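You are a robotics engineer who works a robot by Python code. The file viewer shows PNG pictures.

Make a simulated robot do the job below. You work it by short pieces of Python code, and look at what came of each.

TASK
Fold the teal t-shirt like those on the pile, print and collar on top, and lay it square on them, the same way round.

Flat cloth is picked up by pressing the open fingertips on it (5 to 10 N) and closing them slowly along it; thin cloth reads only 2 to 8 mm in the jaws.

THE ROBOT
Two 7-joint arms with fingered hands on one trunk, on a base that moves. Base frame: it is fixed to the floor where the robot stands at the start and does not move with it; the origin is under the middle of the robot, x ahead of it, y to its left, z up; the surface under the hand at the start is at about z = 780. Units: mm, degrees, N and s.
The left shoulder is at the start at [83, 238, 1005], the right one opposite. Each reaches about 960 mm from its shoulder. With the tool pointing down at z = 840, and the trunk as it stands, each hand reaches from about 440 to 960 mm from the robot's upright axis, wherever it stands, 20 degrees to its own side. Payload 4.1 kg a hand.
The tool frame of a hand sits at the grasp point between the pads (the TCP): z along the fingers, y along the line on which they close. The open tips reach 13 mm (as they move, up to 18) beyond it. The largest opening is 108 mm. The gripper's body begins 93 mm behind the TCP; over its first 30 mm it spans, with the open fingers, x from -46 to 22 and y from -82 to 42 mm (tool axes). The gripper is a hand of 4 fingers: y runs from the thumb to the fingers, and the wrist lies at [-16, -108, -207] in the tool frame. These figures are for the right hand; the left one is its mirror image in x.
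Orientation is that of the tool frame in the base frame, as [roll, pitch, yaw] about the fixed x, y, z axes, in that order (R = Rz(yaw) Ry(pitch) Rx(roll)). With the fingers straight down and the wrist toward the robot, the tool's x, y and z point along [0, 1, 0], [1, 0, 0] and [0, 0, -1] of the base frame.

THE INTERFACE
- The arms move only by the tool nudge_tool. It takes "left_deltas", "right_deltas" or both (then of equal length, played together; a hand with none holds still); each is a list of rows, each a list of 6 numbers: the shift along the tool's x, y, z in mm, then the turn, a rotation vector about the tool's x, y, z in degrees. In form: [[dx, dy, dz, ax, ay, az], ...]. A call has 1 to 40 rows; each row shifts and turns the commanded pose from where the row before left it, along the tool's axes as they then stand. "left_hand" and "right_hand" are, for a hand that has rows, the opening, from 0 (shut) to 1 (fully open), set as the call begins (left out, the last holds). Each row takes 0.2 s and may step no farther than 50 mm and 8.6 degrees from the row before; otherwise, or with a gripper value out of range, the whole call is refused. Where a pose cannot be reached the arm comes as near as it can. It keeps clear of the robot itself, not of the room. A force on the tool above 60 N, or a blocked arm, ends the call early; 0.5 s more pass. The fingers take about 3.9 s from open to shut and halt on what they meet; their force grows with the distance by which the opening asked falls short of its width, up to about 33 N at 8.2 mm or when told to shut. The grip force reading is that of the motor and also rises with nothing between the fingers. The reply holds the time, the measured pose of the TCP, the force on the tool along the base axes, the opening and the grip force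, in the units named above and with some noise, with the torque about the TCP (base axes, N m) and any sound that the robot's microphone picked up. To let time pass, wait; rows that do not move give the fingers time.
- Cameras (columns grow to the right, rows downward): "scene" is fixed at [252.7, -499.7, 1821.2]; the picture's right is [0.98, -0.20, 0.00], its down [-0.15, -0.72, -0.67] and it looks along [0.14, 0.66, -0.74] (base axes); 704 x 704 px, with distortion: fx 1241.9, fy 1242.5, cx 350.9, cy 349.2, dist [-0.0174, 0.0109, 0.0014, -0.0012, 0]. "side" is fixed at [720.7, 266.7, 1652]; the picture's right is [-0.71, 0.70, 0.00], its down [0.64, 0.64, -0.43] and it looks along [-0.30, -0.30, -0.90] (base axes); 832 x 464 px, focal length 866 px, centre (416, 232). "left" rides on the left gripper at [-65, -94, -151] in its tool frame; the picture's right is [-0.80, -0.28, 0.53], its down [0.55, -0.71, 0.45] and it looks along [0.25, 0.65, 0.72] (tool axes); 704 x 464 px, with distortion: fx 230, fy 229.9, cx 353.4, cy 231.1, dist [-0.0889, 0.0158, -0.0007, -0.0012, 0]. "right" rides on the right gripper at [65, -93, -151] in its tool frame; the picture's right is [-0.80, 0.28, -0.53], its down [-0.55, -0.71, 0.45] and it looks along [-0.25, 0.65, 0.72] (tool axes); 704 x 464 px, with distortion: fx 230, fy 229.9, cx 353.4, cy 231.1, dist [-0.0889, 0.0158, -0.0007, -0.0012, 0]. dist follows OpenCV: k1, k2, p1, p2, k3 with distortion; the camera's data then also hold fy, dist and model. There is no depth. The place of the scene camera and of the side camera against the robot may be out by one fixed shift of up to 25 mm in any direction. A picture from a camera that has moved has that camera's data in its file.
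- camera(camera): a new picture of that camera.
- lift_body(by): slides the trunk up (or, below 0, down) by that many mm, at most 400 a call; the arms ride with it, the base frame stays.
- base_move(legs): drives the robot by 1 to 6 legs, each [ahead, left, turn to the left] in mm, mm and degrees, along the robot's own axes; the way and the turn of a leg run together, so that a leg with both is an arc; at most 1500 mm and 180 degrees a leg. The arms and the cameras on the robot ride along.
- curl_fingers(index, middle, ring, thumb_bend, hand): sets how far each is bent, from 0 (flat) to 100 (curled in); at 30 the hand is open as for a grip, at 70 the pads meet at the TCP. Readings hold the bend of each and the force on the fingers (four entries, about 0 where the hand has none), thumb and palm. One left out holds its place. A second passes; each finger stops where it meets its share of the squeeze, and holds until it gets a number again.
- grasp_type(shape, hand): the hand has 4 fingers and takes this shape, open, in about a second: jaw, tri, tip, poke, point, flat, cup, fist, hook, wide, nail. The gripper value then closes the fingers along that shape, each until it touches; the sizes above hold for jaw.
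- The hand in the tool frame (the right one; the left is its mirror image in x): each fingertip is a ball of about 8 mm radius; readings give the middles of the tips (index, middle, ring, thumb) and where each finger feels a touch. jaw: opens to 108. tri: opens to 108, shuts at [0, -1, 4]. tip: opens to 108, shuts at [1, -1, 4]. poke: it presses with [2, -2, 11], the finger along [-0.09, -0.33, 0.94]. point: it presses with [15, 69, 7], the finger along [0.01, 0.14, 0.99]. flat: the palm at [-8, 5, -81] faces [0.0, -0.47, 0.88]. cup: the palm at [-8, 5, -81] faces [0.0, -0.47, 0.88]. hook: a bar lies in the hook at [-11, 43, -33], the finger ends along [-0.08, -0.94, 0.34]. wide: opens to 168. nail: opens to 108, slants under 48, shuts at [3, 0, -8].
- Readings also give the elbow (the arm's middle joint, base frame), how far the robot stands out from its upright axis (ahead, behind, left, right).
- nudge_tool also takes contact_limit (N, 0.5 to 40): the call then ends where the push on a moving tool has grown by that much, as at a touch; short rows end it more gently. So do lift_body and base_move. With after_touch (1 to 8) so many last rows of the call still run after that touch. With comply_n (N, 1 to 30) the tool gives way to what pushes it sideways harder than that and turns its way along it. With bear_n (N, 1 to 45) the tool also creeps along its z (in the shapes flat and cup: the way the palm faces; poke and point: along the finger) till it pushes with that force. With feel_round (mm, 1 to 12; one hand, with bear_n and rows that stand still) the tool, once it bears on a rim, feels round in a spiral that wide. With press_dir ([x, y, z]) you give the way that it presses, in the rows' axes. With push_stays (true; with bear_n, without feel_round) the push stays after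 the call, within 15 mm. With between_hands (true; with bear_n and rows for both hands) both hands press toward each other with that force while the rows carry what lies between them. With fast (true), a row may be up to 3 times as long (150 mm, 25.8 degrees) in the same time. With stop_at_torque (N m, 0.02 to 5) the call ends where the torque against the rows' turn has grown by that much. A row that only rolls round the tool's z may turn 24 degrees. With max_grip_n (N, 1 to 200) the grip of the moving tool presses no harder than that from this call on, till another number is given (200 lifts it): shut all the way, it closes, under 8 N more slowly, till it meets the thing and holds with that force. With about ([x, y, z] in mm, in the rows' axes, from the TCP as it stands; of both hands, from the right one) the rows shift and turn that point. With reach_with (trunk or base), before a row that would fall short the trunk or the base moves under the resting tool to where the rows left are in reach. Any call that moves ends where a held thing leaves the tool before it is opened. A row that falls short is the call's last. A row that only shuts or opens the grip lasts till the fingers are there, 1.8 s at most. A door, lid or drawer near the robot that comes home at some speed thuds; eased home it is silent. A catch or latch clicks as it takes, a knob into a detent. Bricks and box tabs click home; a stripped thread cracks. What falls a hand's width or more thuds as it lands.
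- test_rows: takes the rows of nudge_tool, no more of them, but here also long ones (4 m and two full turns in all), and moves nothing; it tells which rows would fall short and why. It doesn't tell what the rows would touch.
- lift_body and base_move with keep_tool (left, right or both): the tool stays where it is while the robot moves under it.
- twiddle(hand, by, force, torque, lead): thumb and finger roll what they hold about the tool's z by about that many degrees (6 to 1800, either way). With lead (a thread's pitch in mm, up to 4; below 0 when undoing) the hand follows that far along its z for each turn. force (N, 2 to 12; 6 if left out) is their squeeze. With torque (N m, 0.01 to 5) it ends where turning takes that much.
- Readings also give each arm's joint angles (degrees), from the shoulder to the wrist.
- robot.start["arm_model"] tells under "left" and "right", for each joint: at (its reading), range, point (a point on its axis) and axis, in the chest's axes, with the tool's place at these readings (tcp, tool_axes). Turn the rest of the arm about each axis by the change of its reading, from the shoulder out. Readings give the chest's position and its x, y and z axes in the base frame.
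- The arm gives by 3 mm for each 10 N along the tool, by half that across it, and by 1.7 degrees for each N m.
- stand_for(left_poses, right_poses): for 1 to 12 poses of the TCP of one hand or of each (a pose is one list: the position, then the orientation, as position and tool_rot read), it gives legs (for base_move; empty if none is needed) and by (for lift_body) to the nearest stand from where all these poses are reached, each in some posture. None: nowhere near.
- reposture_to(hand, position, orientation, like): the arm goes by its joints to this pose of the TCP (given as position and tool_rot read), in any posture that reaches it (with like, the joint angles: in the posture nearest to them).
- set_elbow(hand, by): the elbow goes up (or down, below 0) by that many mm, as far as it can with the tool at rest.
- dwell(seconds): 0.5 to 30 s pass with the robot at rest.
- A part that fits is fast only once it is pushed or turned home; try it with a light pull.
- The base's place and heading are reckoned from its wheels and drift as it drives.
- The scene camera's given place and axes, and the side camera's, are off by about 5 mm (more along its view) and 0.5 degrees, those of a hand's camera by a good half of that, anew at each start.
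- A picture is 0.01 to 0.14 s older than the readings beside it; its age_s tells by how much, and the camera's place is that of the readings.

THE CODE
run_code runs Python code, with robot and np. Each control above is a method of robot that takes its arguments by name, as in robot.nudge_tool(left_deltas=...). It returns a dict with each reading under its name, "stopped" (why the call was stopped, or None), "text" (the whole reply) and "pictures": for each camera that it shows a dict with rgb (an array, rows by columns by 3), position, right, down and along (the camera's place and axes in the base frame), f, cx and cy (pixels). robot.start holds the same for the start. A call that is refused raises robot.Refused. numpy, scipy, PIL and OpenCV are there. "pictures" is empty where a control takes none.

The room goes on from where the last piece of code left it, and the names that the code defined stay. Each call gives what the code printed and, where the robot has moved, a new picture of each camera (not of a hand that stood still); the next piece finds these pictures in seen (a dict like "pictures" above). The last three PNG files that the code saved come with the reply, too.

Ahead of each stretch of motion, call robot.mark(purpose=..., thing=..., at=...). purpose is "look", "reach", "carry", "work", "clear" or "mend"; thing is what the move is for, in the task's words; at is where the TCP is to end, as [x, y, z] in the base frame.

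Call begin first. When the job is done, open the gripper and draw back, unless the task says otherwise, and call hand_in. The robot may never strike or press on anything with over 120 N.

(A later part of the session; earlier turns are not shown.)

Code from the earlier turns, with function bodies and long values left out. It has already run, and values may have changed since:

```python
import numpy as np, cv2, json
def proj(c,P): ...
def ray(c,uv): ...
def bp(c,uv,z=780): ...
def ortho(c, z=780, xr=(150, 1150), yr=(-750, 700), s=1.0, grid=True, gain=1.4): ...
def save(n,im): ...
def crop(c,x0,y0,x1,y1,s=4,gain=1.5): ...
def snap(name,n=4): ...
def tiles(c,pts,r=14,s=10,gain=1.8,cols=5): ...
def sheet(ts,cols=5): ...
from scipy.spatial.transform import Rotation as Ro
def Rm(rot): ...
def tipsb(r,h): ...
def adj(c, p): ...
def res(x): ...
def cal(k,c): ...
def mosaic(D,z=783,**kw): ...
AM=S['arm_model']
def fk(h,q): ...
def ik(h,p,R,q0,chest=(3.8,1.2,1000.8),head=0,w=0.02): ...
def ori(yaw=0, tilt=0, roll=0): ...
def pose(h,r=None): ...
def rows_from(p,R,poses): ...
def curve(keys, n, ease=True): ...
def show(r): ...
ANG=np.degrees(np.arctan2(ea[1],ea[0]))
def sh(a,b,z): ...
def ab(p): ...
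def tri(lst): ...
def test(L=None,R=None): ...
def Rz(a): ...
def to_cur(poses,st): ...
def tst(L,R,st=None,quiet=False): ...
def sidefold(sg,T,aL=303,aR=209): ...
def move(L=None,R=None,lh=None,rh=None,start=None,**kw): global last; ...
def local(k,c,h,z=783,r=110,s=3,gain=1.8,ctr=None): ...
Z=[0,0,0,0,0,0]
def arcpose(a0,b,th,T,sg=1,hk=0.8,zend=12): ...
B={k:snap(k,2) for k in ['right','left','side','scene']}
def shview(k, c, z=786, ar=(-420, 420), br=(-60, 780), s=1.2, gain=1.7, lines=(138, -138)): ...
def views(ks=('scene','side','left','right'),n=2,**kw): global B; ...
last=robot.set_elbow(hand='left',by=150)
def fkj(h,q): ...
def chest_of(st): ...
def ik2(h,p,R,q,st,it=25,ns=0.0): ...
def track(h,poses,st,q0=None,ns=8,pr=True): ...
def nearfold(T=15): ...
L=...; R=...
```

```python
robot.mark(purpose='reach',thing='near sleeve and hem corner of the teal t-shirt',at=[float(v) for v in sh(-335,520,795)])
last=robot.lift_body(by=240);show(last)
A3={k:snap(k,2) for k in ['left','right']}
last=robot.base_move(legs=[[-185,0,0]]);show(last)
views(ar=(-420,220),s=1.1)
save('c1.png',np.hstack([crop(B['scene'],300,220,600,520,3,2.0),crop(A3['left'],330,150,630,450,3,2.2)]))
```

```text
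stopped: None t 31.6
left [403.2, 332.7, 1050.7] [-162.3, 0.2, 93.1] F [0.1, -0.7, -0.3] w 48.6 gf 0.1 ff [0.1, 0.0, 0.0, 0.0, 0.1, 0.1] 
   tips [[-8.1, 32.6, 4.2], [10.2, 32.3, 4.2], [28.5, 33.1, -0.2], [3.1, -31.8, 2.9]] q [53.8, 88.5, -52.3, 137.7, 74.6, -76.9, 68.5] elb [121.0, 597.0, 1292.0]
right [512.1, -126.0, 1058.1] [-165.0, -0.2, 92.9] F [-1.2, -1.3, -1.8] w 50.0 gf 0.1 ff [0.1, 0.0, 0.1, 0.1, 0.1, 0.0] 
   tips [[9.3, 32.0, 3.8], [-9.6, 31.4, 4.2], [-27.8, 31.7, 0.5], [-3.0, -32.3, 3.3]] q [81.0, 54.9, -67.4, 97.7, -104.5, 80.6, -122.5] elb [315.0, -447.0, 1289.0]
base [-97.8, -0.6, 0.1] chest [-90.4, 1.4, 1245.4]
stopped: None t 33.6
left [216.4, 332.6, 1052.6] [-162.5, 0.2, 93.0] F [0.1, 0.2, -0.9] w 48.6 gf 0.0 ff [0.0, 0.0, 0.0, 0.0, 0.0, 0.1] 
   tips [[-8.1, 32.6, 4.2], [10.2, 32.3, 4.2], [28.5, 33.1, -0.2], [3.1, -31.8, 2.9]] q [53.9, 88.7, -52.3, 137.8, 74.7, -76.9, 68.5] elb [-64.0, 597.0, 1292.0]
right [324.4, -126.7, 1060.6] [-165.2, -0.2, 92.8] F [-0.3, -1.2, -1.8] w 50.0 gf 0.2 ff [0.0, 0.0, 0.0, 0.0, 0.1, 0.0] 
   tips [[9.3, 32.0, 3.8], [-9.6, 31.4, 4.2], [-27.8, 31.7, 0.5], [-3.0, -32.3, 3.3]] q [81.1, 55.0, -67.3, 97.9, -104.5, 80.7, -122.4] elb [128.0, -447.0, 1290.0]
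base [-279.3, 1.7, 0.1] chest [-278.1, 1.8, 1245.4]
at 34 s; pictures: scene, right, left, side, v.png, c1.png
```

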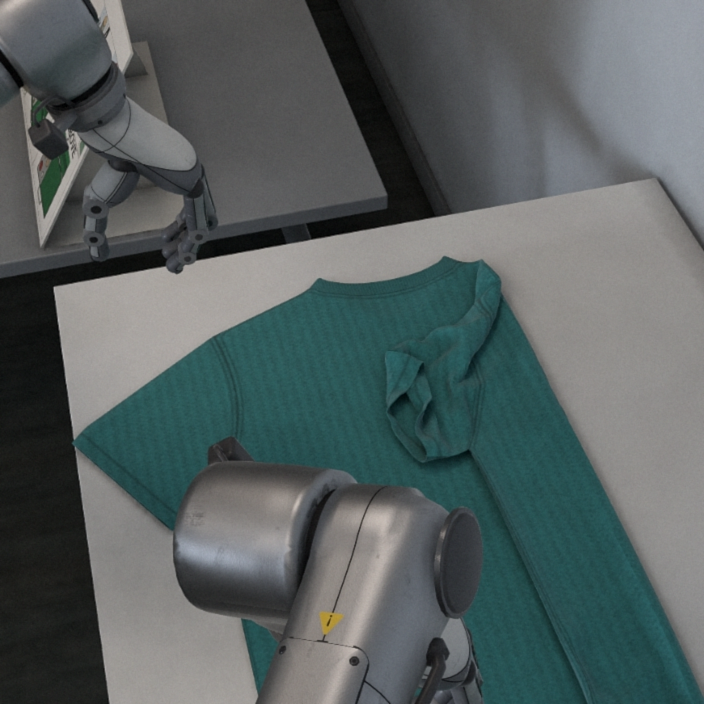

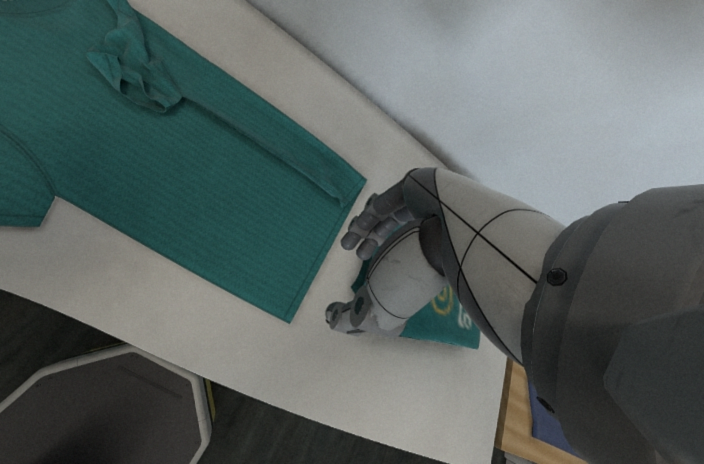

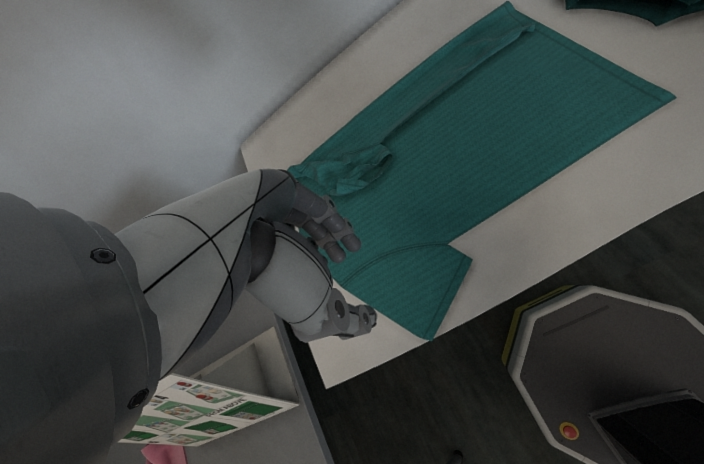

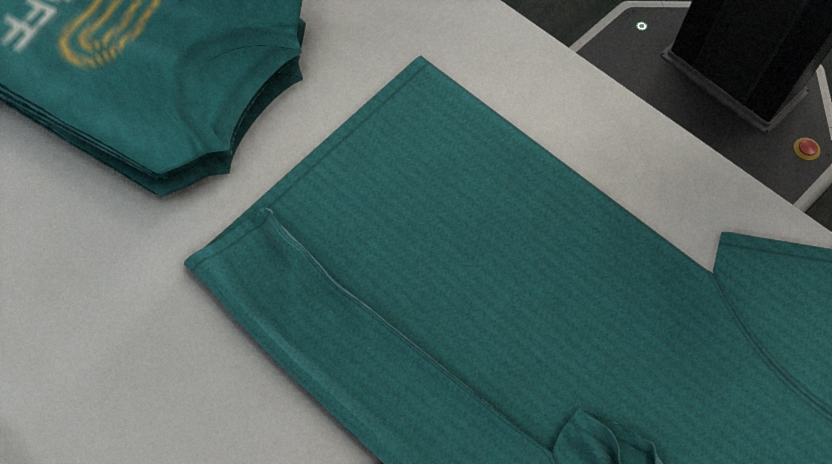

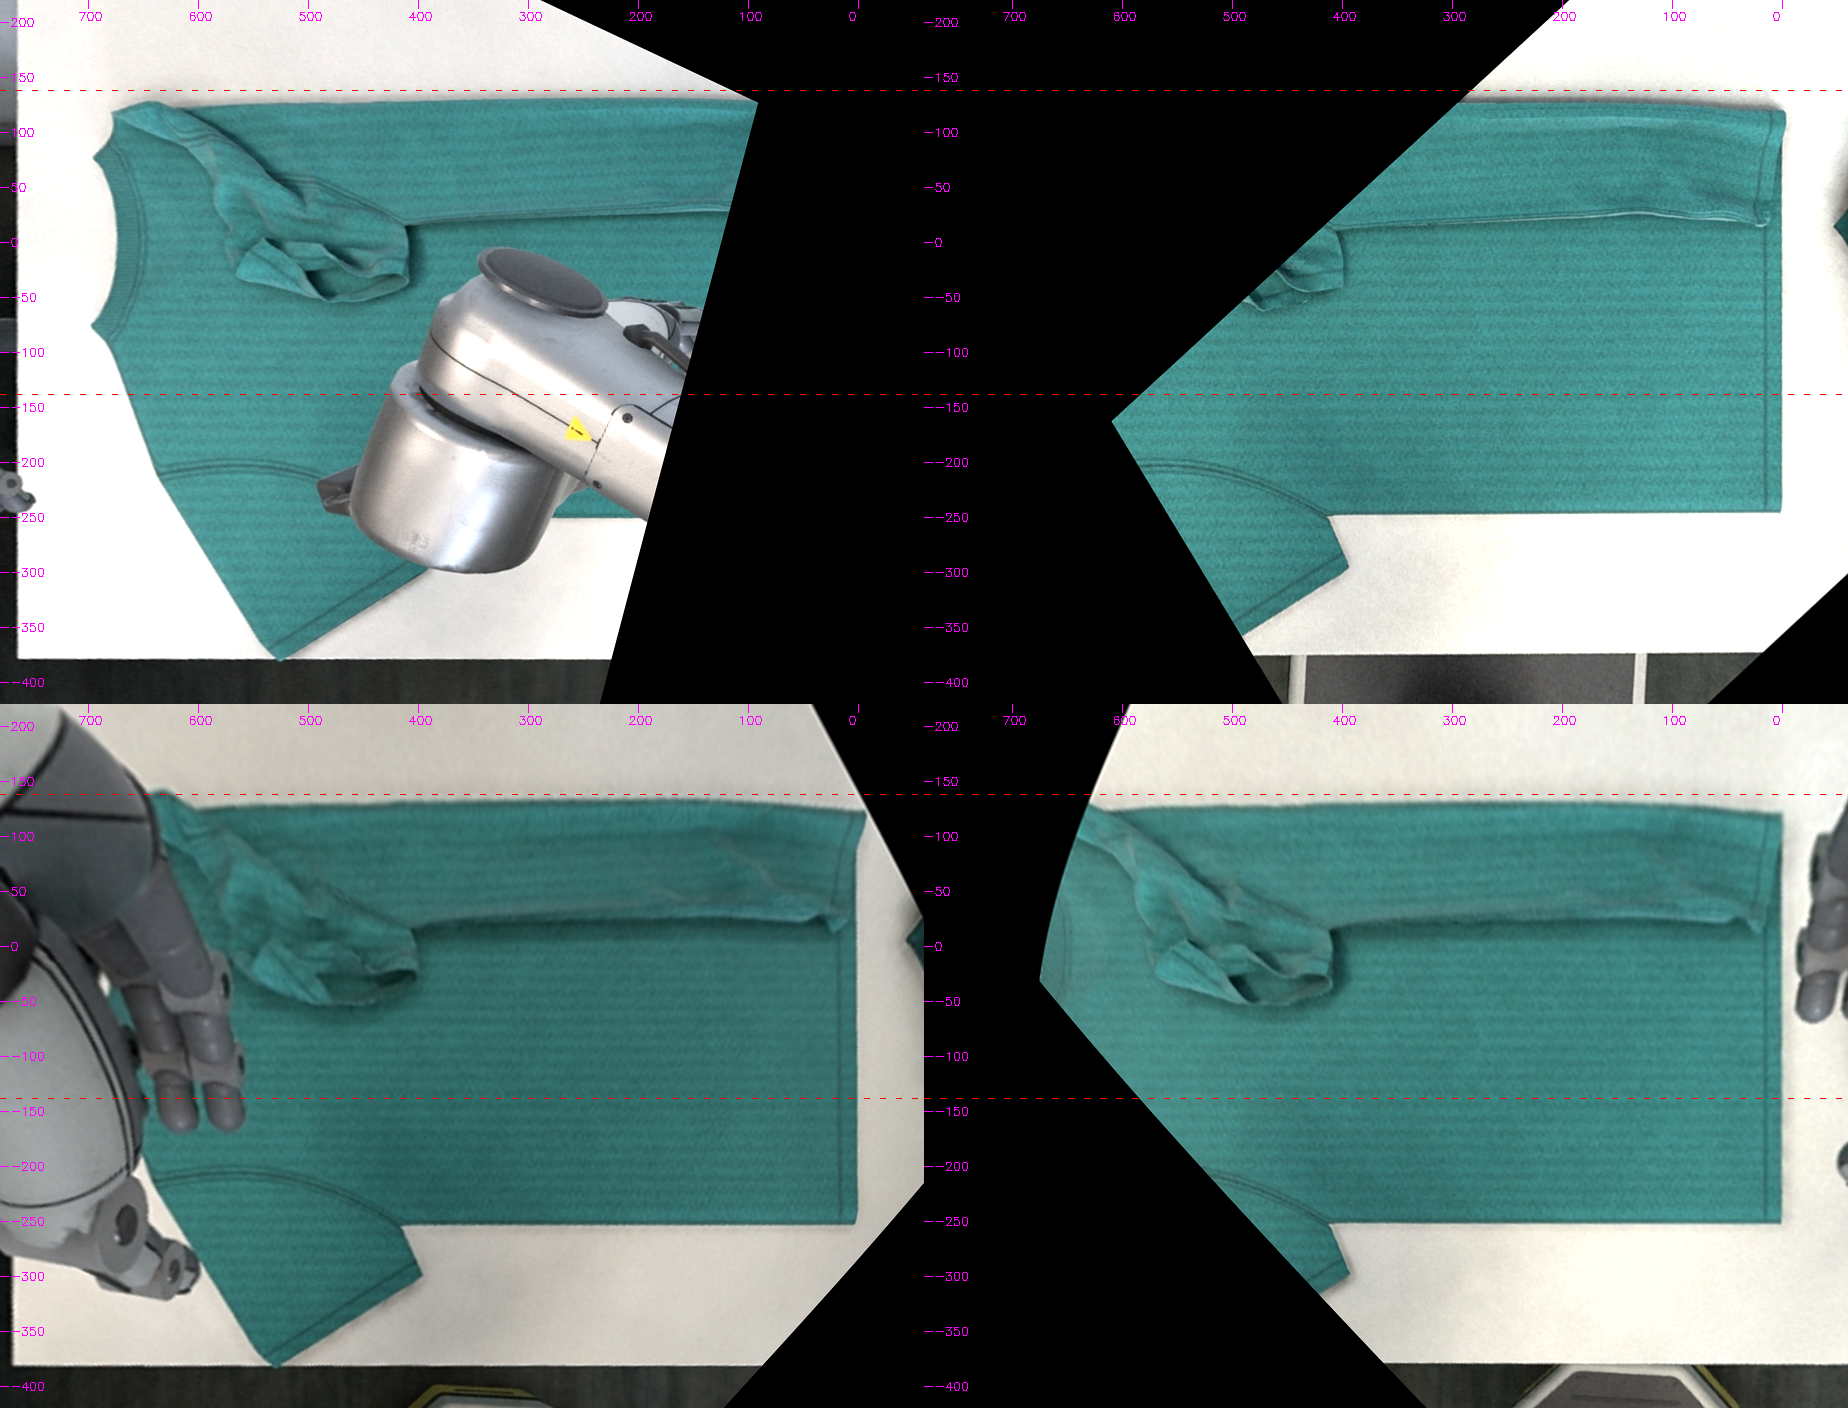

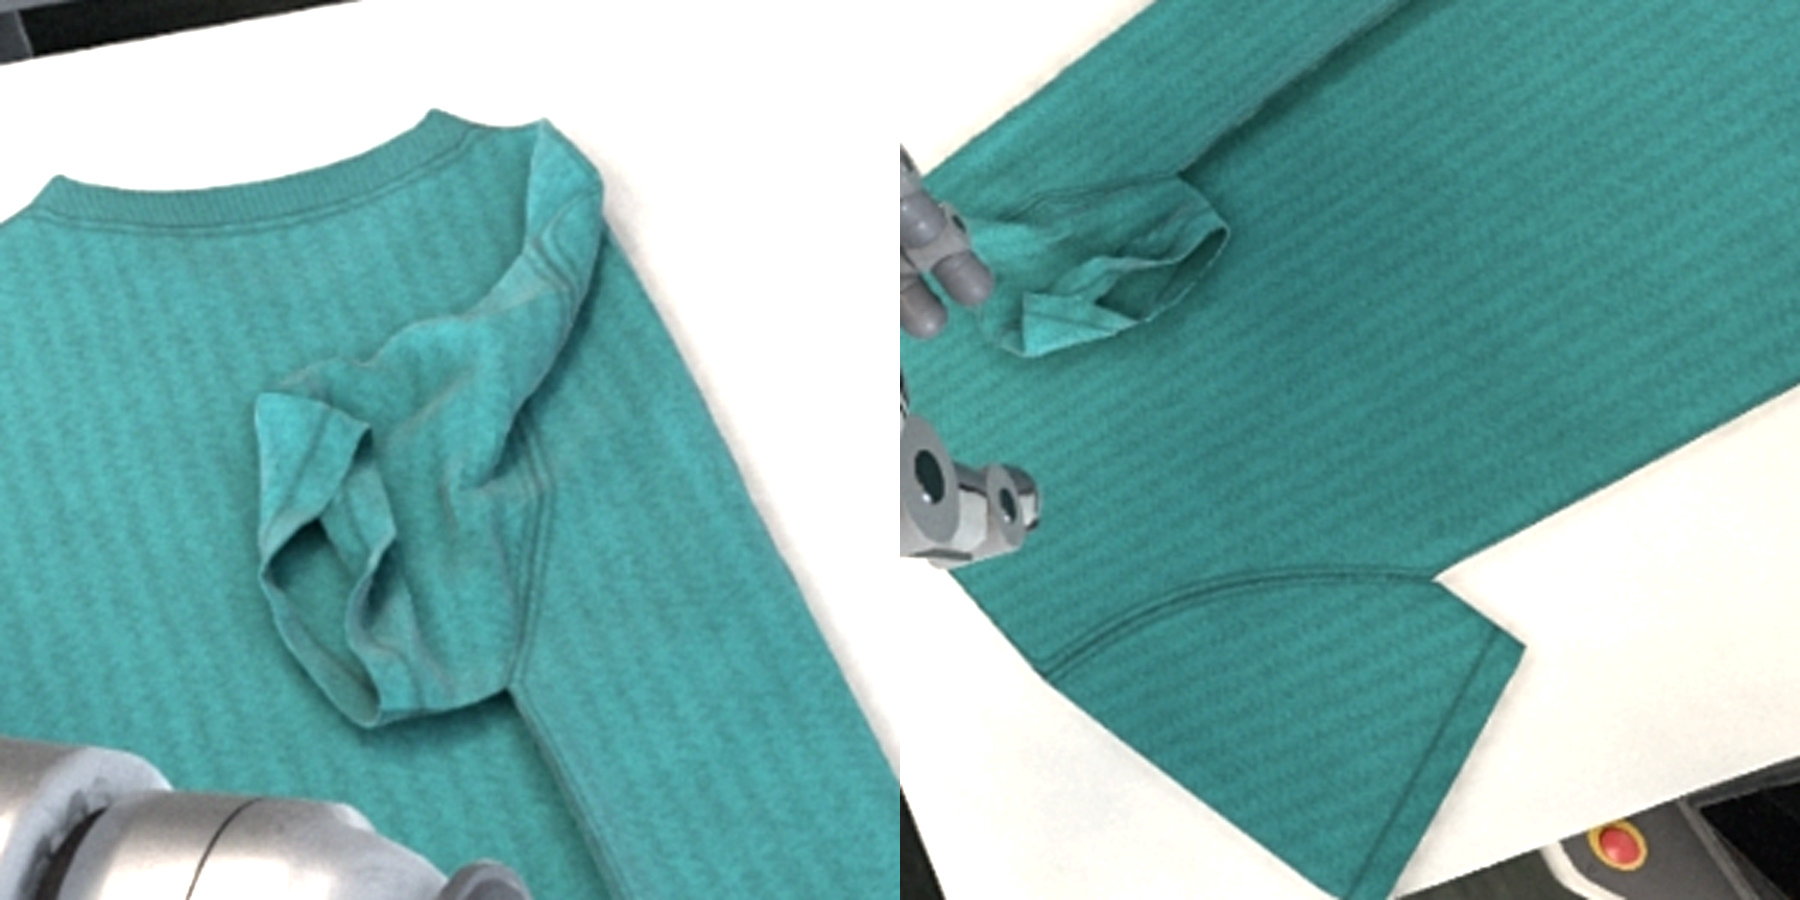

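```python
cs=cal('scene',B['scene']);cl=cal('left',A3['left'])
z1=lambda u,v:(300+(u+.5)/3-.5,220+(v+.5)/3-.5);z2=lambda u,v:(330+(u-900+.5)/3-.5,150+(v+.5)/3-.5)
for n,p1,p2 in [('tip',(370,428),(1022,293)),('crease',(258,393),(1024,355)),('cuffLo',(376,724),(1230,228)),('armpit',(511,688),(1181,171)),('cuffmid',(261,575),(1150,320)),('nArm',None,None)]:
    if p1: 
        P,e=tri([(cs,z1(*p1)),(cl,z2(*p2))]);print(n,ab(P),P[2],e)
P,e=tri([(cs,(214.2,505)),(cl,z2(1436,579))]);print('near armpit',ab(P),P[2],e)
save('c1.png',np.hstack([crop(A3['left'],340,190,460,290,8,2.4),crop(B['scene'],370,330,490,430,8,2.2)]))
```

```text
tip [  2.2 531.9] 794.9998289146451 [array([ 0.6, -0.3]), array([0.2, 0.3])]
crease [-36.5 547.3] 807.9417847992479 [array([-0.1,  0.1]), array([-0., -0.])]
cuffLo [-36.2 399.4] 799.598469903315 [array([0.1, 0. ]), array([0., 0.])]
armpit [ 12.3 403.3] 797.9261122460039 [array([-0.5,  0.3]), array([-0.2, -0.2])]
cuffmid [-57.8 468.6] 803.545493005412 [array([-0.6,  0.2]), array([-0.1, -0.3])]
near armpit [-251.7  413.2] 782.7014478368875 [array([-0.5, -0.1]), array([-0. , -0.3])]
at 34 s; pictures: c1.png
```

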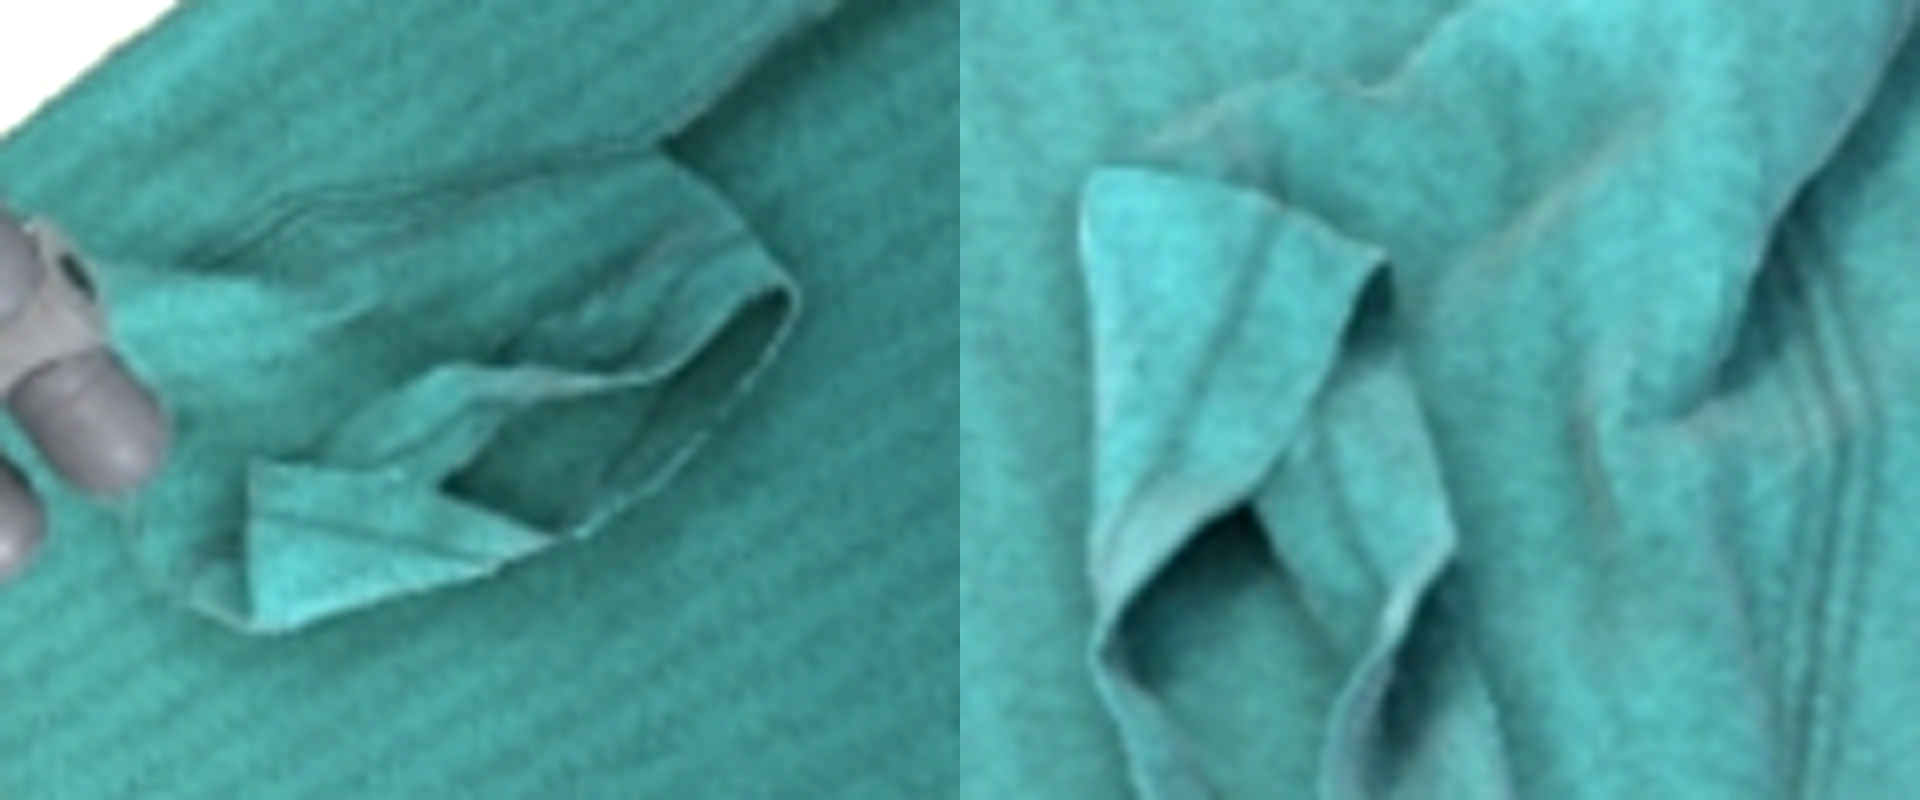

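```python
robot.mark(purpose='mend',thing='rumpled far sleeve of the teal t-shirt',at=[float(v) for v in sh(-19,534,802)])
L=curve([pose('left'),(sh(-70,530,890),ori(ANG,-3)),(sh(-19,534,832),ori(ANG)),(sh(-19,534,802),ori(ANG))],15)
R=curve([pose('right'),(sh(-212,30,818),ori(ANG))],15)
if 'every' in tst(L,R):
    move(L,R)
    B={k:snap(k,2) for k in ['left','scene']}
    save('c1.png',np.hstack([crop(B['left'],260,170,460,370,4,2.4),crop(B['scene'],320,260,520,460,4,2.2)]))
```

```text
None every row is in reach
stopped: None t 37.1
left [478.2, 375.7, 801.2] [-179.6, 0.1, 93.0] F [0.7, -1.6, 1.4] w 48.6 gf 0.1 ff [0.0, 0.1, 0.0, 0.0, 0.0, 0.0] 
   tips [[-7.7, 31.9, 5.2], [10.2, 32.3, 4.2], [28.5, 33.1, -0.2], [3.1, -31.8, 2.9]] q [45.5, 51.8, -63.0, 77.2, 39.8, -44.0, 53.3] elb [52.0, 489.0, 1098.0]
right [312.3, -137.3, 816.7] [-179.6, 0.1, 93.0] F [-0.2, 1.0, 0.5] w 50.0 gf 0.0 ff [0.0, 0.1, 0.1, 0.0, 0.0, 0.0] 
   tips [[9.3, 32.0, 3.8], [-9.6, 31.4, 4.2], [-27.8, 31.7, 0.5], [-3.0, -32.3, 3.3]] q [60.2, 49.4, -77.2, 104.2, -146.0, 64.2, -102.0] elb [106.0, -454.0, 1153.0]
base [-279.2, 1.7, 0.1] chest [-275.4, 1.5, 1245.7]
at 37 s; pictures: scene, right, left, side, c1.png
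```

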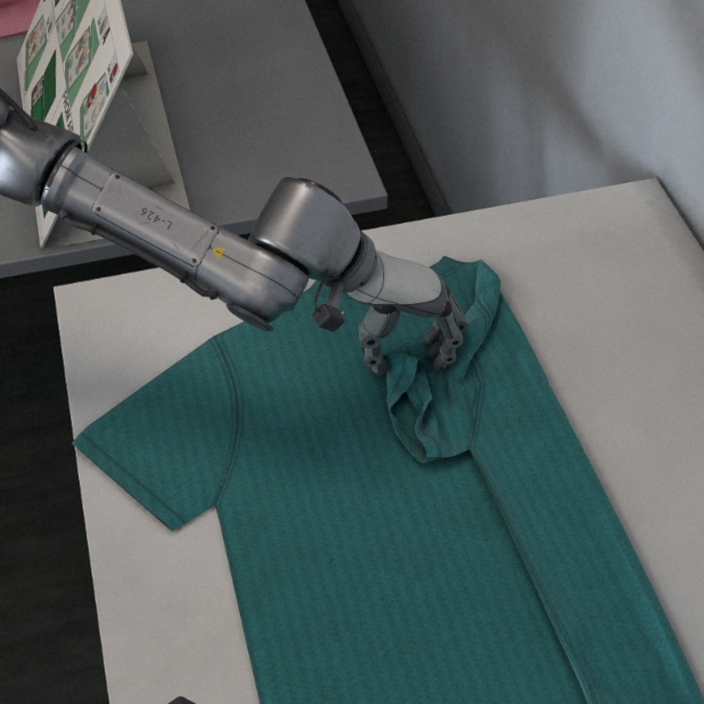

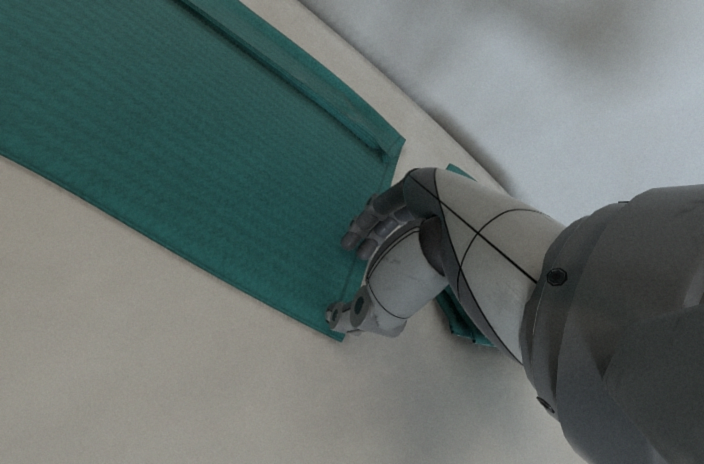

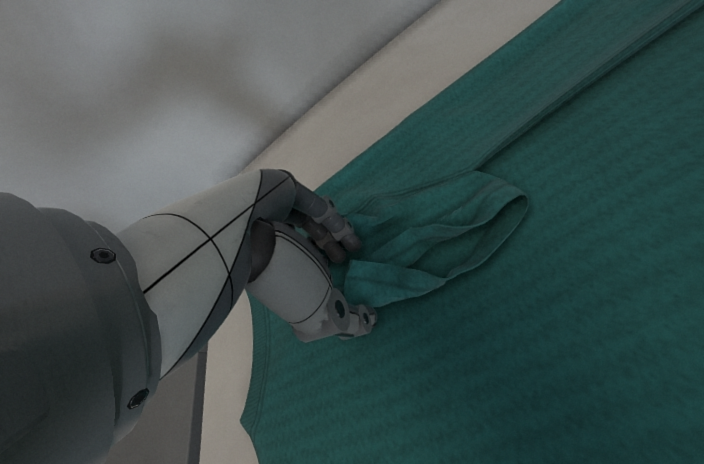

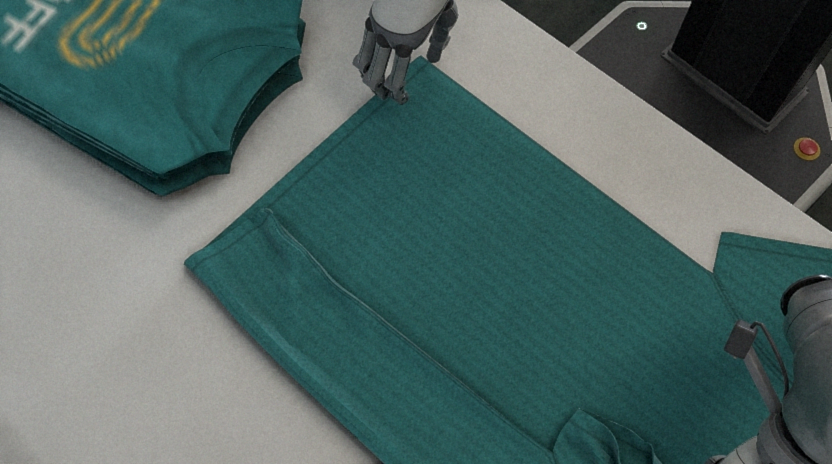

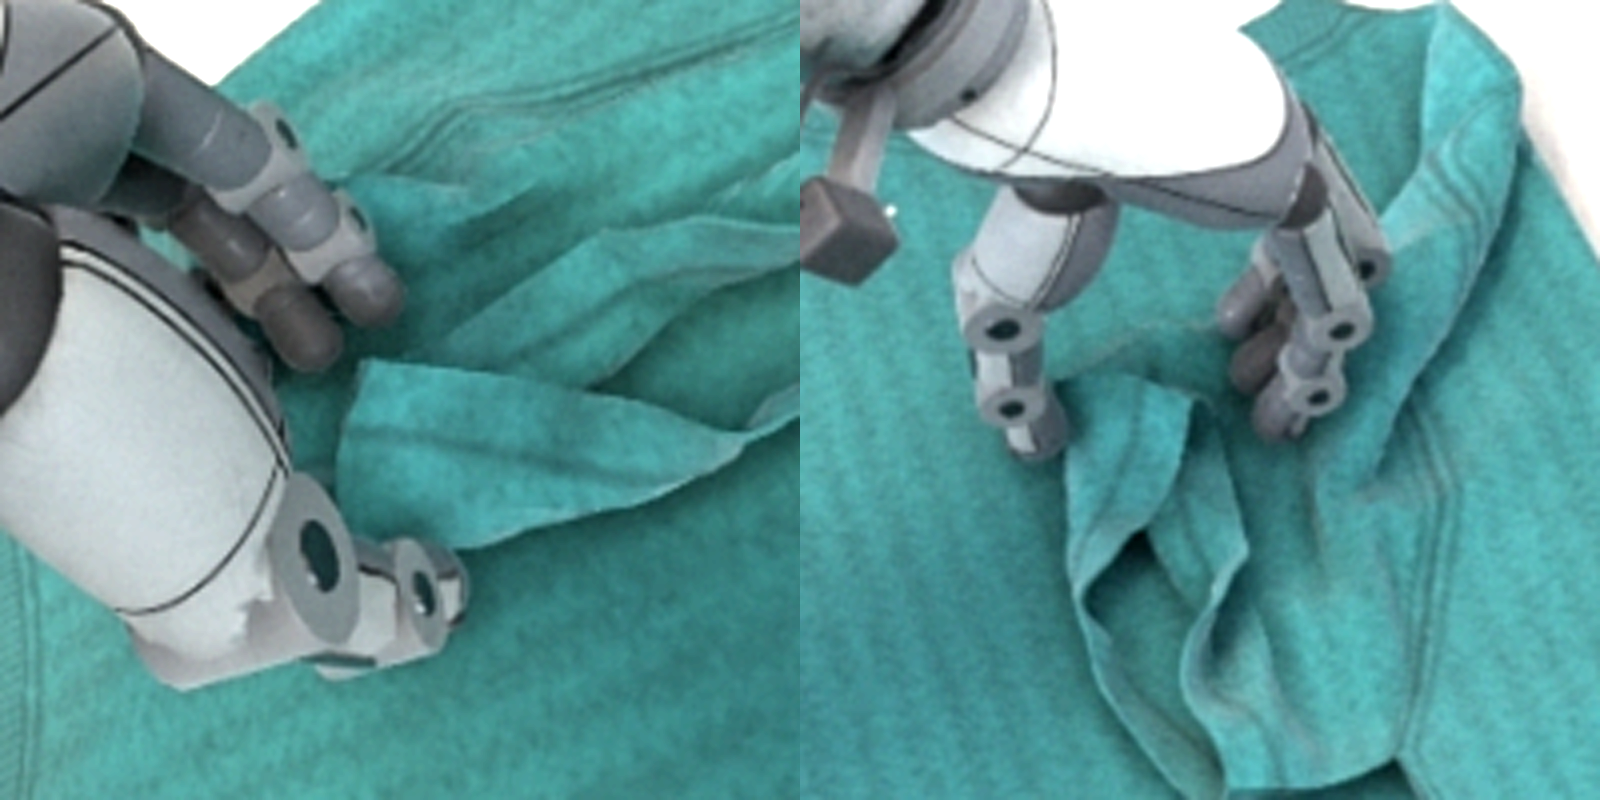

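```python
L=curve([pose('left'),(sh(-41,535,802),ori(ANG))],10,ease=False)
L+=[L[-1]]+curve([L[-1],(sh(-58,538,810),ori(ANG)),(sh(-78,541,808),ori(ANG))],6)
robot.mark(purpose='mend',thing='rumpled far sleeve of the teal t-shirt',at=[float(v) for v in L[-1][0]])
move(L,None,0)
views(ks=('scene','left'),ar=(-200,200),br=(300,780),s=2)
```

```text
stopped: None t 41.0
left [418.0, 380.8, 807.7] [179.8, -0.2, 93.1] F [2.9, -1.6, -0.3] w 0.0 gf 33.2 ff [0.0, 0.1, 0.0, 0.0, 0.0, 0.0] 
   tips [[-9.1, 3.0, 4.7], [9.7, 2.8, 4.6], [26.5, -0.3, -0.1], [-0.9, -10.3, 3.7]] q [38.7, 59.2, -61.1, 91.9, 32.5, -47.1, 61.3] elb [5.0, 530.0, 1103.0]
right [312.8, -137.4, 816.9] [-179.6, 0.1, 93.0] F [-0.2, 1.1, 0.5] w 50.0 gf 0.0 ff [0.0, 0.0, 0.0, 0.0, 0.0, 0.0] 
   tips [[9.3, 32.0, 3.8], [-9.6, 31.4, 4.2], [-27.8, 31.7, 0.5], [-3.0, -32.3, 3.3]] q [60.3, 49.4, -77.2, 104.1, -145.8, 64.1, -102.1] elb [106.0, -454.0, 1153.0]
base [-279.2, 1.7, 0.1] chest [-275.5, 1.7, 1245.2]
at 41 s; pictures: scene, left, side, v.png
```

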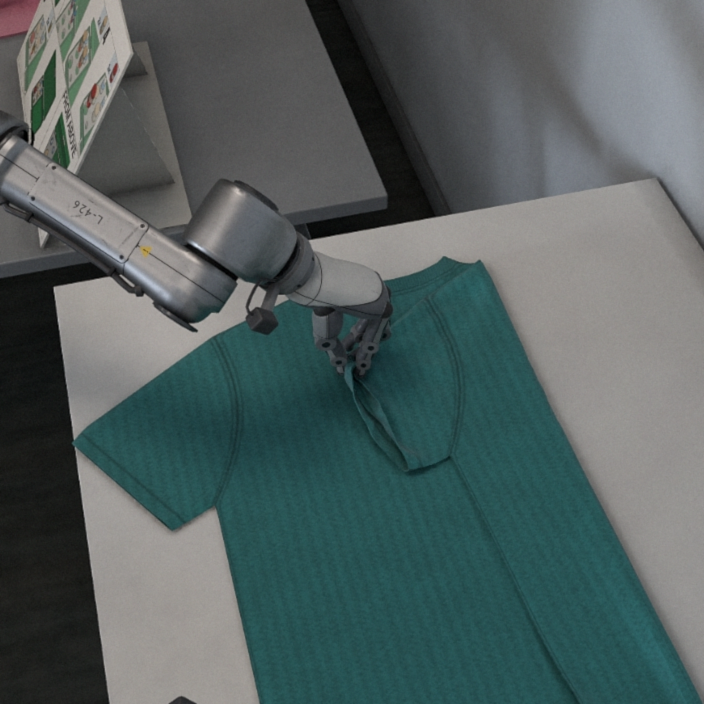

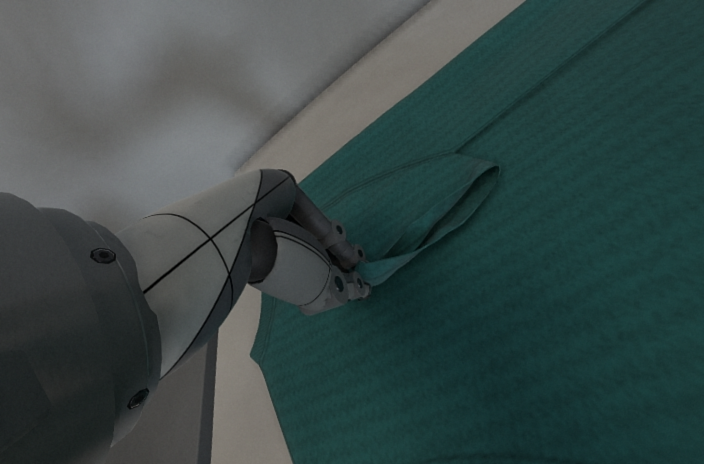

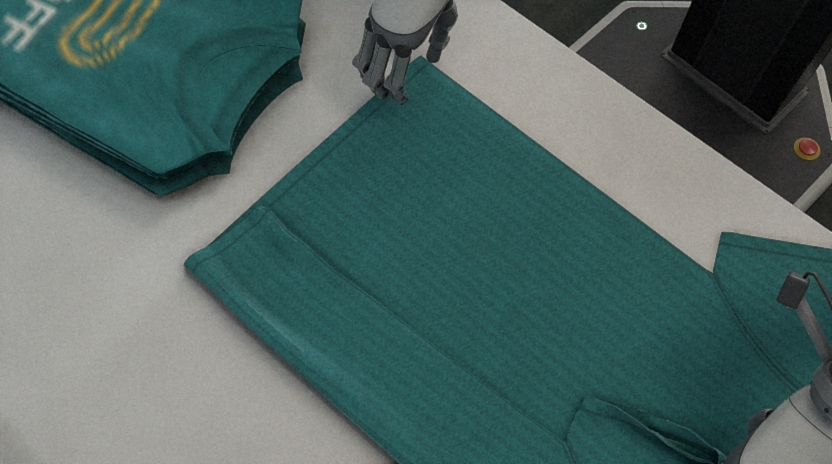

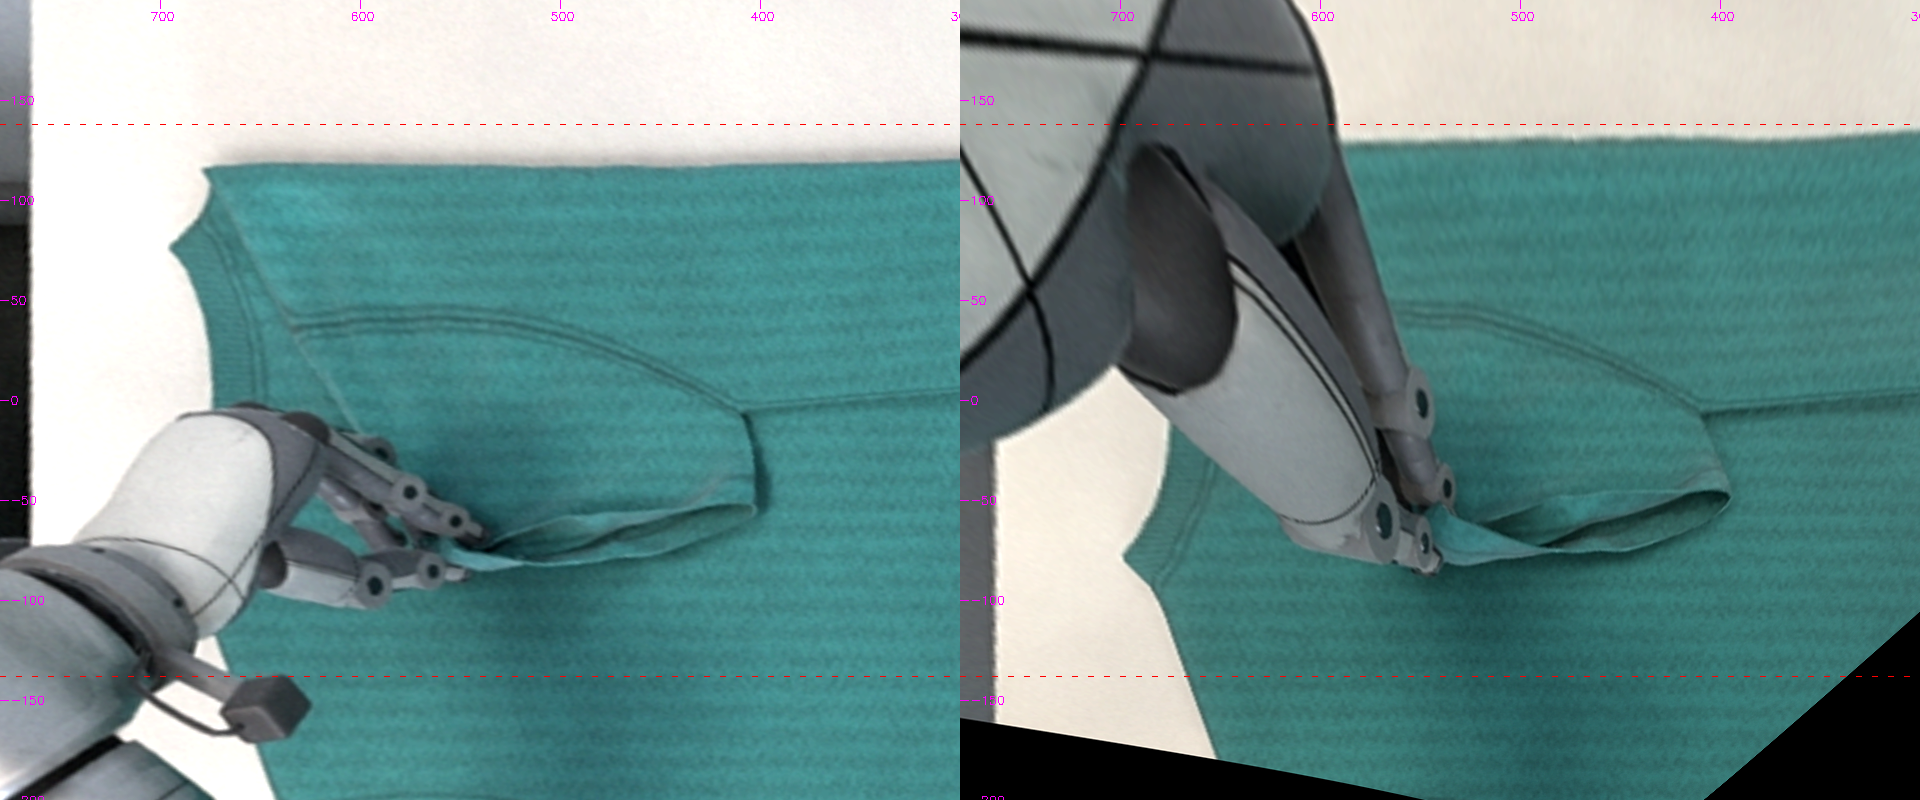

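```python
robot.mark(purpose='reach',thing='near sleeve and hem corner of the teal t-shirt',at=[float(v) for v in sh(-341,530,795)])
p0=pose('left')
L=[p0]*3+curve([p0,(sh(-150,538,809),ori(ANG))],6,ease=False)
L+=curve([L[-1],(sh(-240,534,826),ori(ANG)),(sh(-341,530,815),ori(ANG))],8)
R=curve([pose('right'),(sh(-217,28,814),ori(ANG))],len(L))
if 'every' in tst(L,R):
    move(L,R,0.38,0.38)
    B={k:snap(k,2) for k in ['left','right']}
    save('c1.png',np.hstack([local('left',B['left'],'left'),local('right',B['right'],'right')]))
```

```text
None every row is in reach
stopped: None t 46.0
left [155.5, 354.5, 814.2] [179.7, 0.3, 93.1] F [0.4, 0.3, -0.2] w 40.2 gf 0.1 ff [0.0, 0.0, 0.0, 0.0, 0.0, 0.0] 
   tips [[-9.2, 28.5, 4.4], [9.9, 28.5, 3.5], [28.5, 28.4, 0.0], [2.3, -29.2, 3.2]] q [5.8, 76.5, -55.3, 132.2, 2.2, -56.4, 85.2] elb [-168.0, 605.0, 1134.0]
right [307.0, -139.2, 814.2] [179.8, -0.2, 93.0] F [-0.3, 0.8, -0.2] w 40.6 gf 0.0 ff [0.0, 0.0, 0.1, 0.0, 0.0, 0.0] 
   tips [[8.9, 28.2, 3.8], [-9.2, 28.9, 4.0], [-28.2, 27.5, -0.1], [-1.7, -29.7, 2.6]] q [59.5, 49.8, -77.2, 105.2, -147.1, 64.0, -101.2] elb [103.0, -458.0, 1150.0]
base [-279.2, 1.7, 0.1] chest [-277.1, 1.9, 1245.0]
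at 46 s; pictures: scene, right, left, side, c1.png
```

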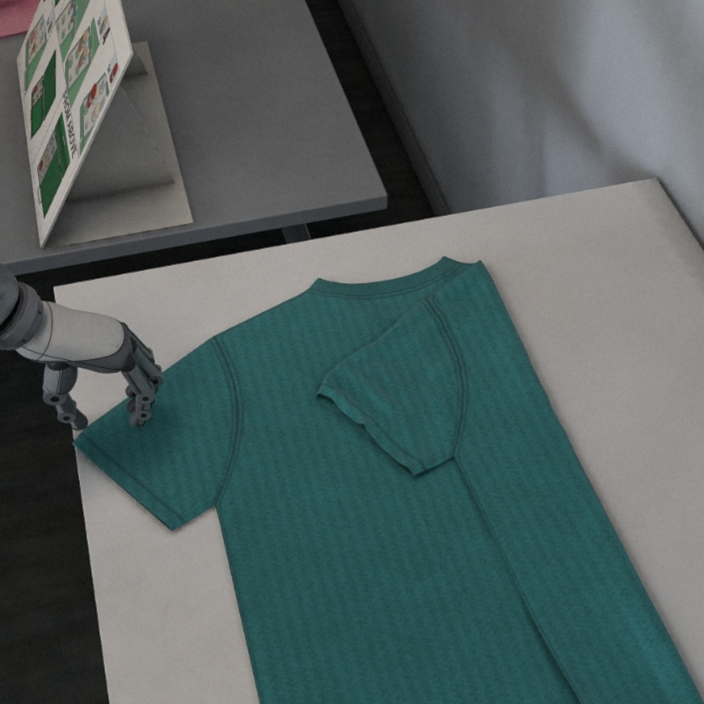

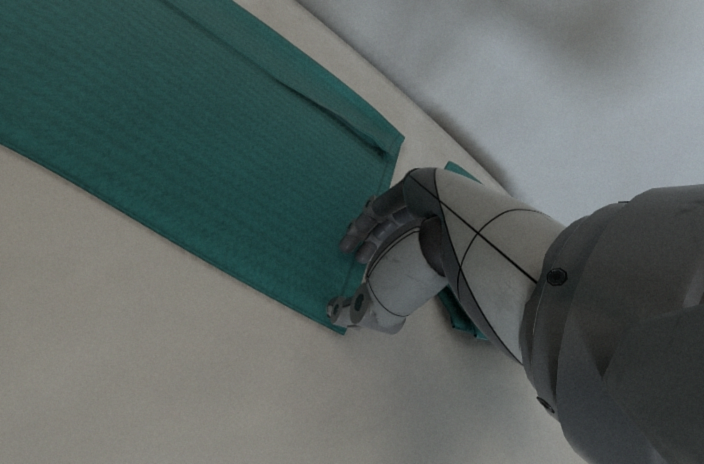

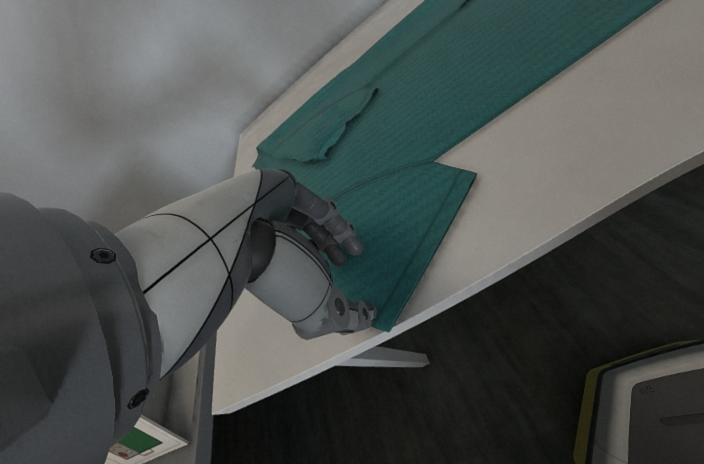

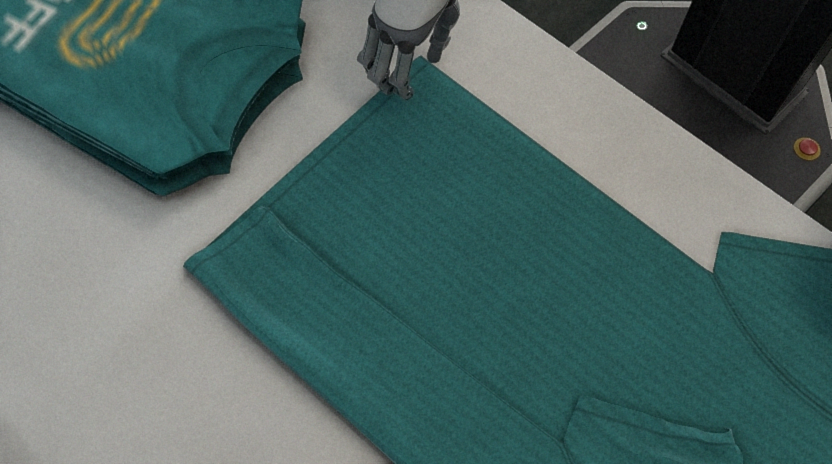

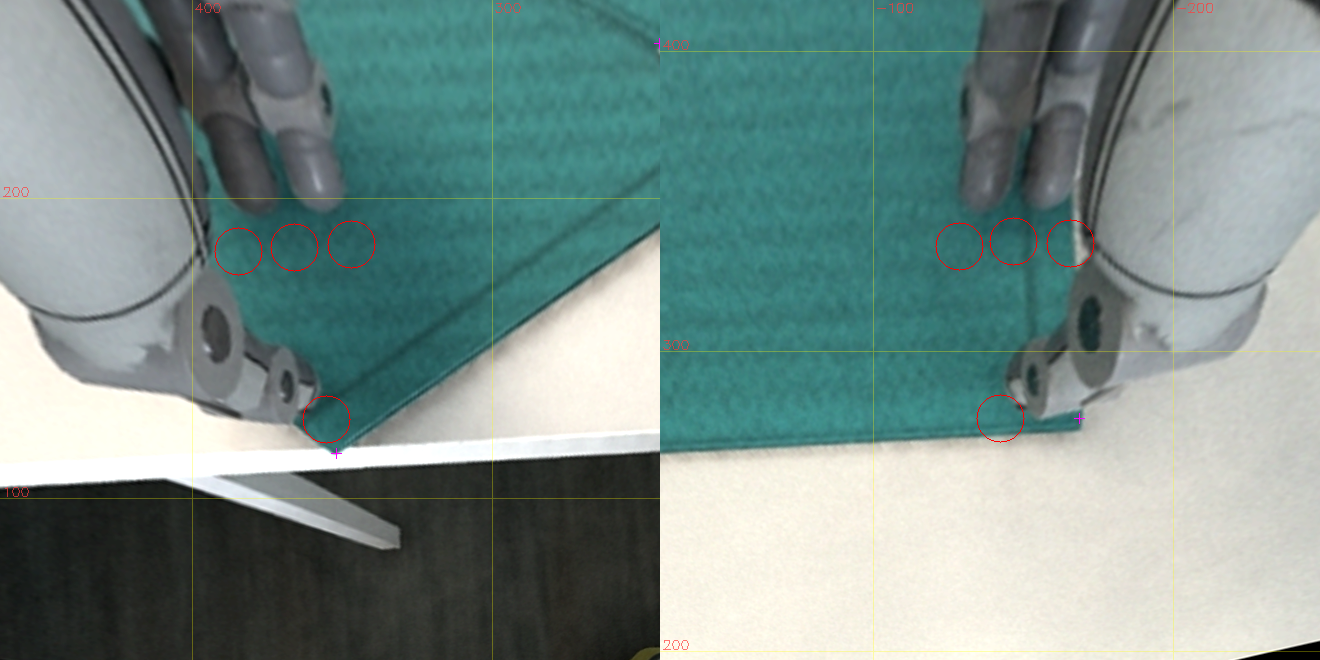

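```python
robot.mark(purpose='work',thing='pinch up the near side of the teal t-shirt',at=[float(v) for v in sh(-322,530,795)])
d=[[0,0,7,0,0,0],[0,0,6,0,0,0]]+[Z]*5
last=robot.nudge_tool(left_deltas=d,right_deltas=d,bear_n=7);show(last)
if last['stopped'] is None:
    rows=[[0,2.4,0,0,0,0]]*8+[Z]*3
    last=robot.nudge_tool(left_deltas=rows,right_deltas=rows,left_hand=0,right_hand=0,bear_n=7);show(last)
B={k:snap(k,2) for k in ['right','left','side']}
save('c1.png',np.hstack([crop(B['left'],290,200,450,360,4,2.2),crop(B['right'],260,200,420,360,4,2.2),crop(B['side'],330,0,490,160,4,2.0)]))
```

```text
stopped: None t 47.9
left [155.1, 354.4, 794.6] [179.6, 0.3, 93.0] F [0.9, 0.0, 4.4] w 40.9 gf 0.1 ff [0.1, 0.1, 0.0, 0.0, 0.0, 0.0] 
   tips [[-8.1, 28.2, 4.4], [9.9, 28.5, 3.5], [28.5, 28.4, 0.0], [2.3, -29.2, 3.2]] q [4.9, 74.1, -55.6, 129.3, 0.2, -55.1, 84.8] elb [-171.0, 600.0, 1118.0]
right [307.4, -138.9, 793.8] [179.5, -0.2, 93.1] F [-1.5, -1.3, 8.7] w 40.6 gf 0.1 ff [0.1, 0.1, 0.0, 0.0, 0.0, 0.0] 
   tips [[8.9, 28.2, 3.8], [-10.2, 28.2, 4.2], [-28.2, 27.5, -0.1], [-1.7, -29.7, 2.6]] q [57.9, 48.5, -77.9, 103.1, -149.5, 62.4, -100.7] elb [101.0, -453.0, 1137.0]
base [-279.2, 1.7, 0.1] chest [-278.3, 1.9, 1245.1]
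stopped: None t 50.6
left [174.8, 355.6, 795.1] [179.7, 0.3, 93.1] F [-1.0, 0.6, 6.5] w 0.0 gf 33.1 ff [0.0, 0.1, 0.0, 0.1, 0.1, 0.1] 
   tips [[-8.7, 2.3, 3.9], [8.2, 3.5, 4.9], [26.6, 0.6, -0.1], [-1.6, -10.0, 4.2]] q [7.7, 73.1, -55.7, 127.4, 3.4, -54.9, 83.0] elb [-158.0, 597.0, 1114.0]
right [325.5, -137.6, 794.4] [179.8, -0.3, 93.1] F [-2.3, -0.8, 6.1] w 0.0 gf 32.5 ff [0.1, 0.0, 0.0, 0.0, 0.0, 0.1] 
   tips [[9.5, 2.6, 4.8], [-14.0, 3.1, 4.6], [-28.5, -0.4, -0.7], [0.5, -10.6, 4.4]] q [59.0, 47.5, -77.8, 99.3, -147.4, 60.4, -102.8] elb [107.0, -446.0, 1140.0]
base [-279.2, 1.7, 0.1] chest [-278.6, 1.7, 1245.0]
at 51 s; pictures: scene, right, left, side, c1.png
```

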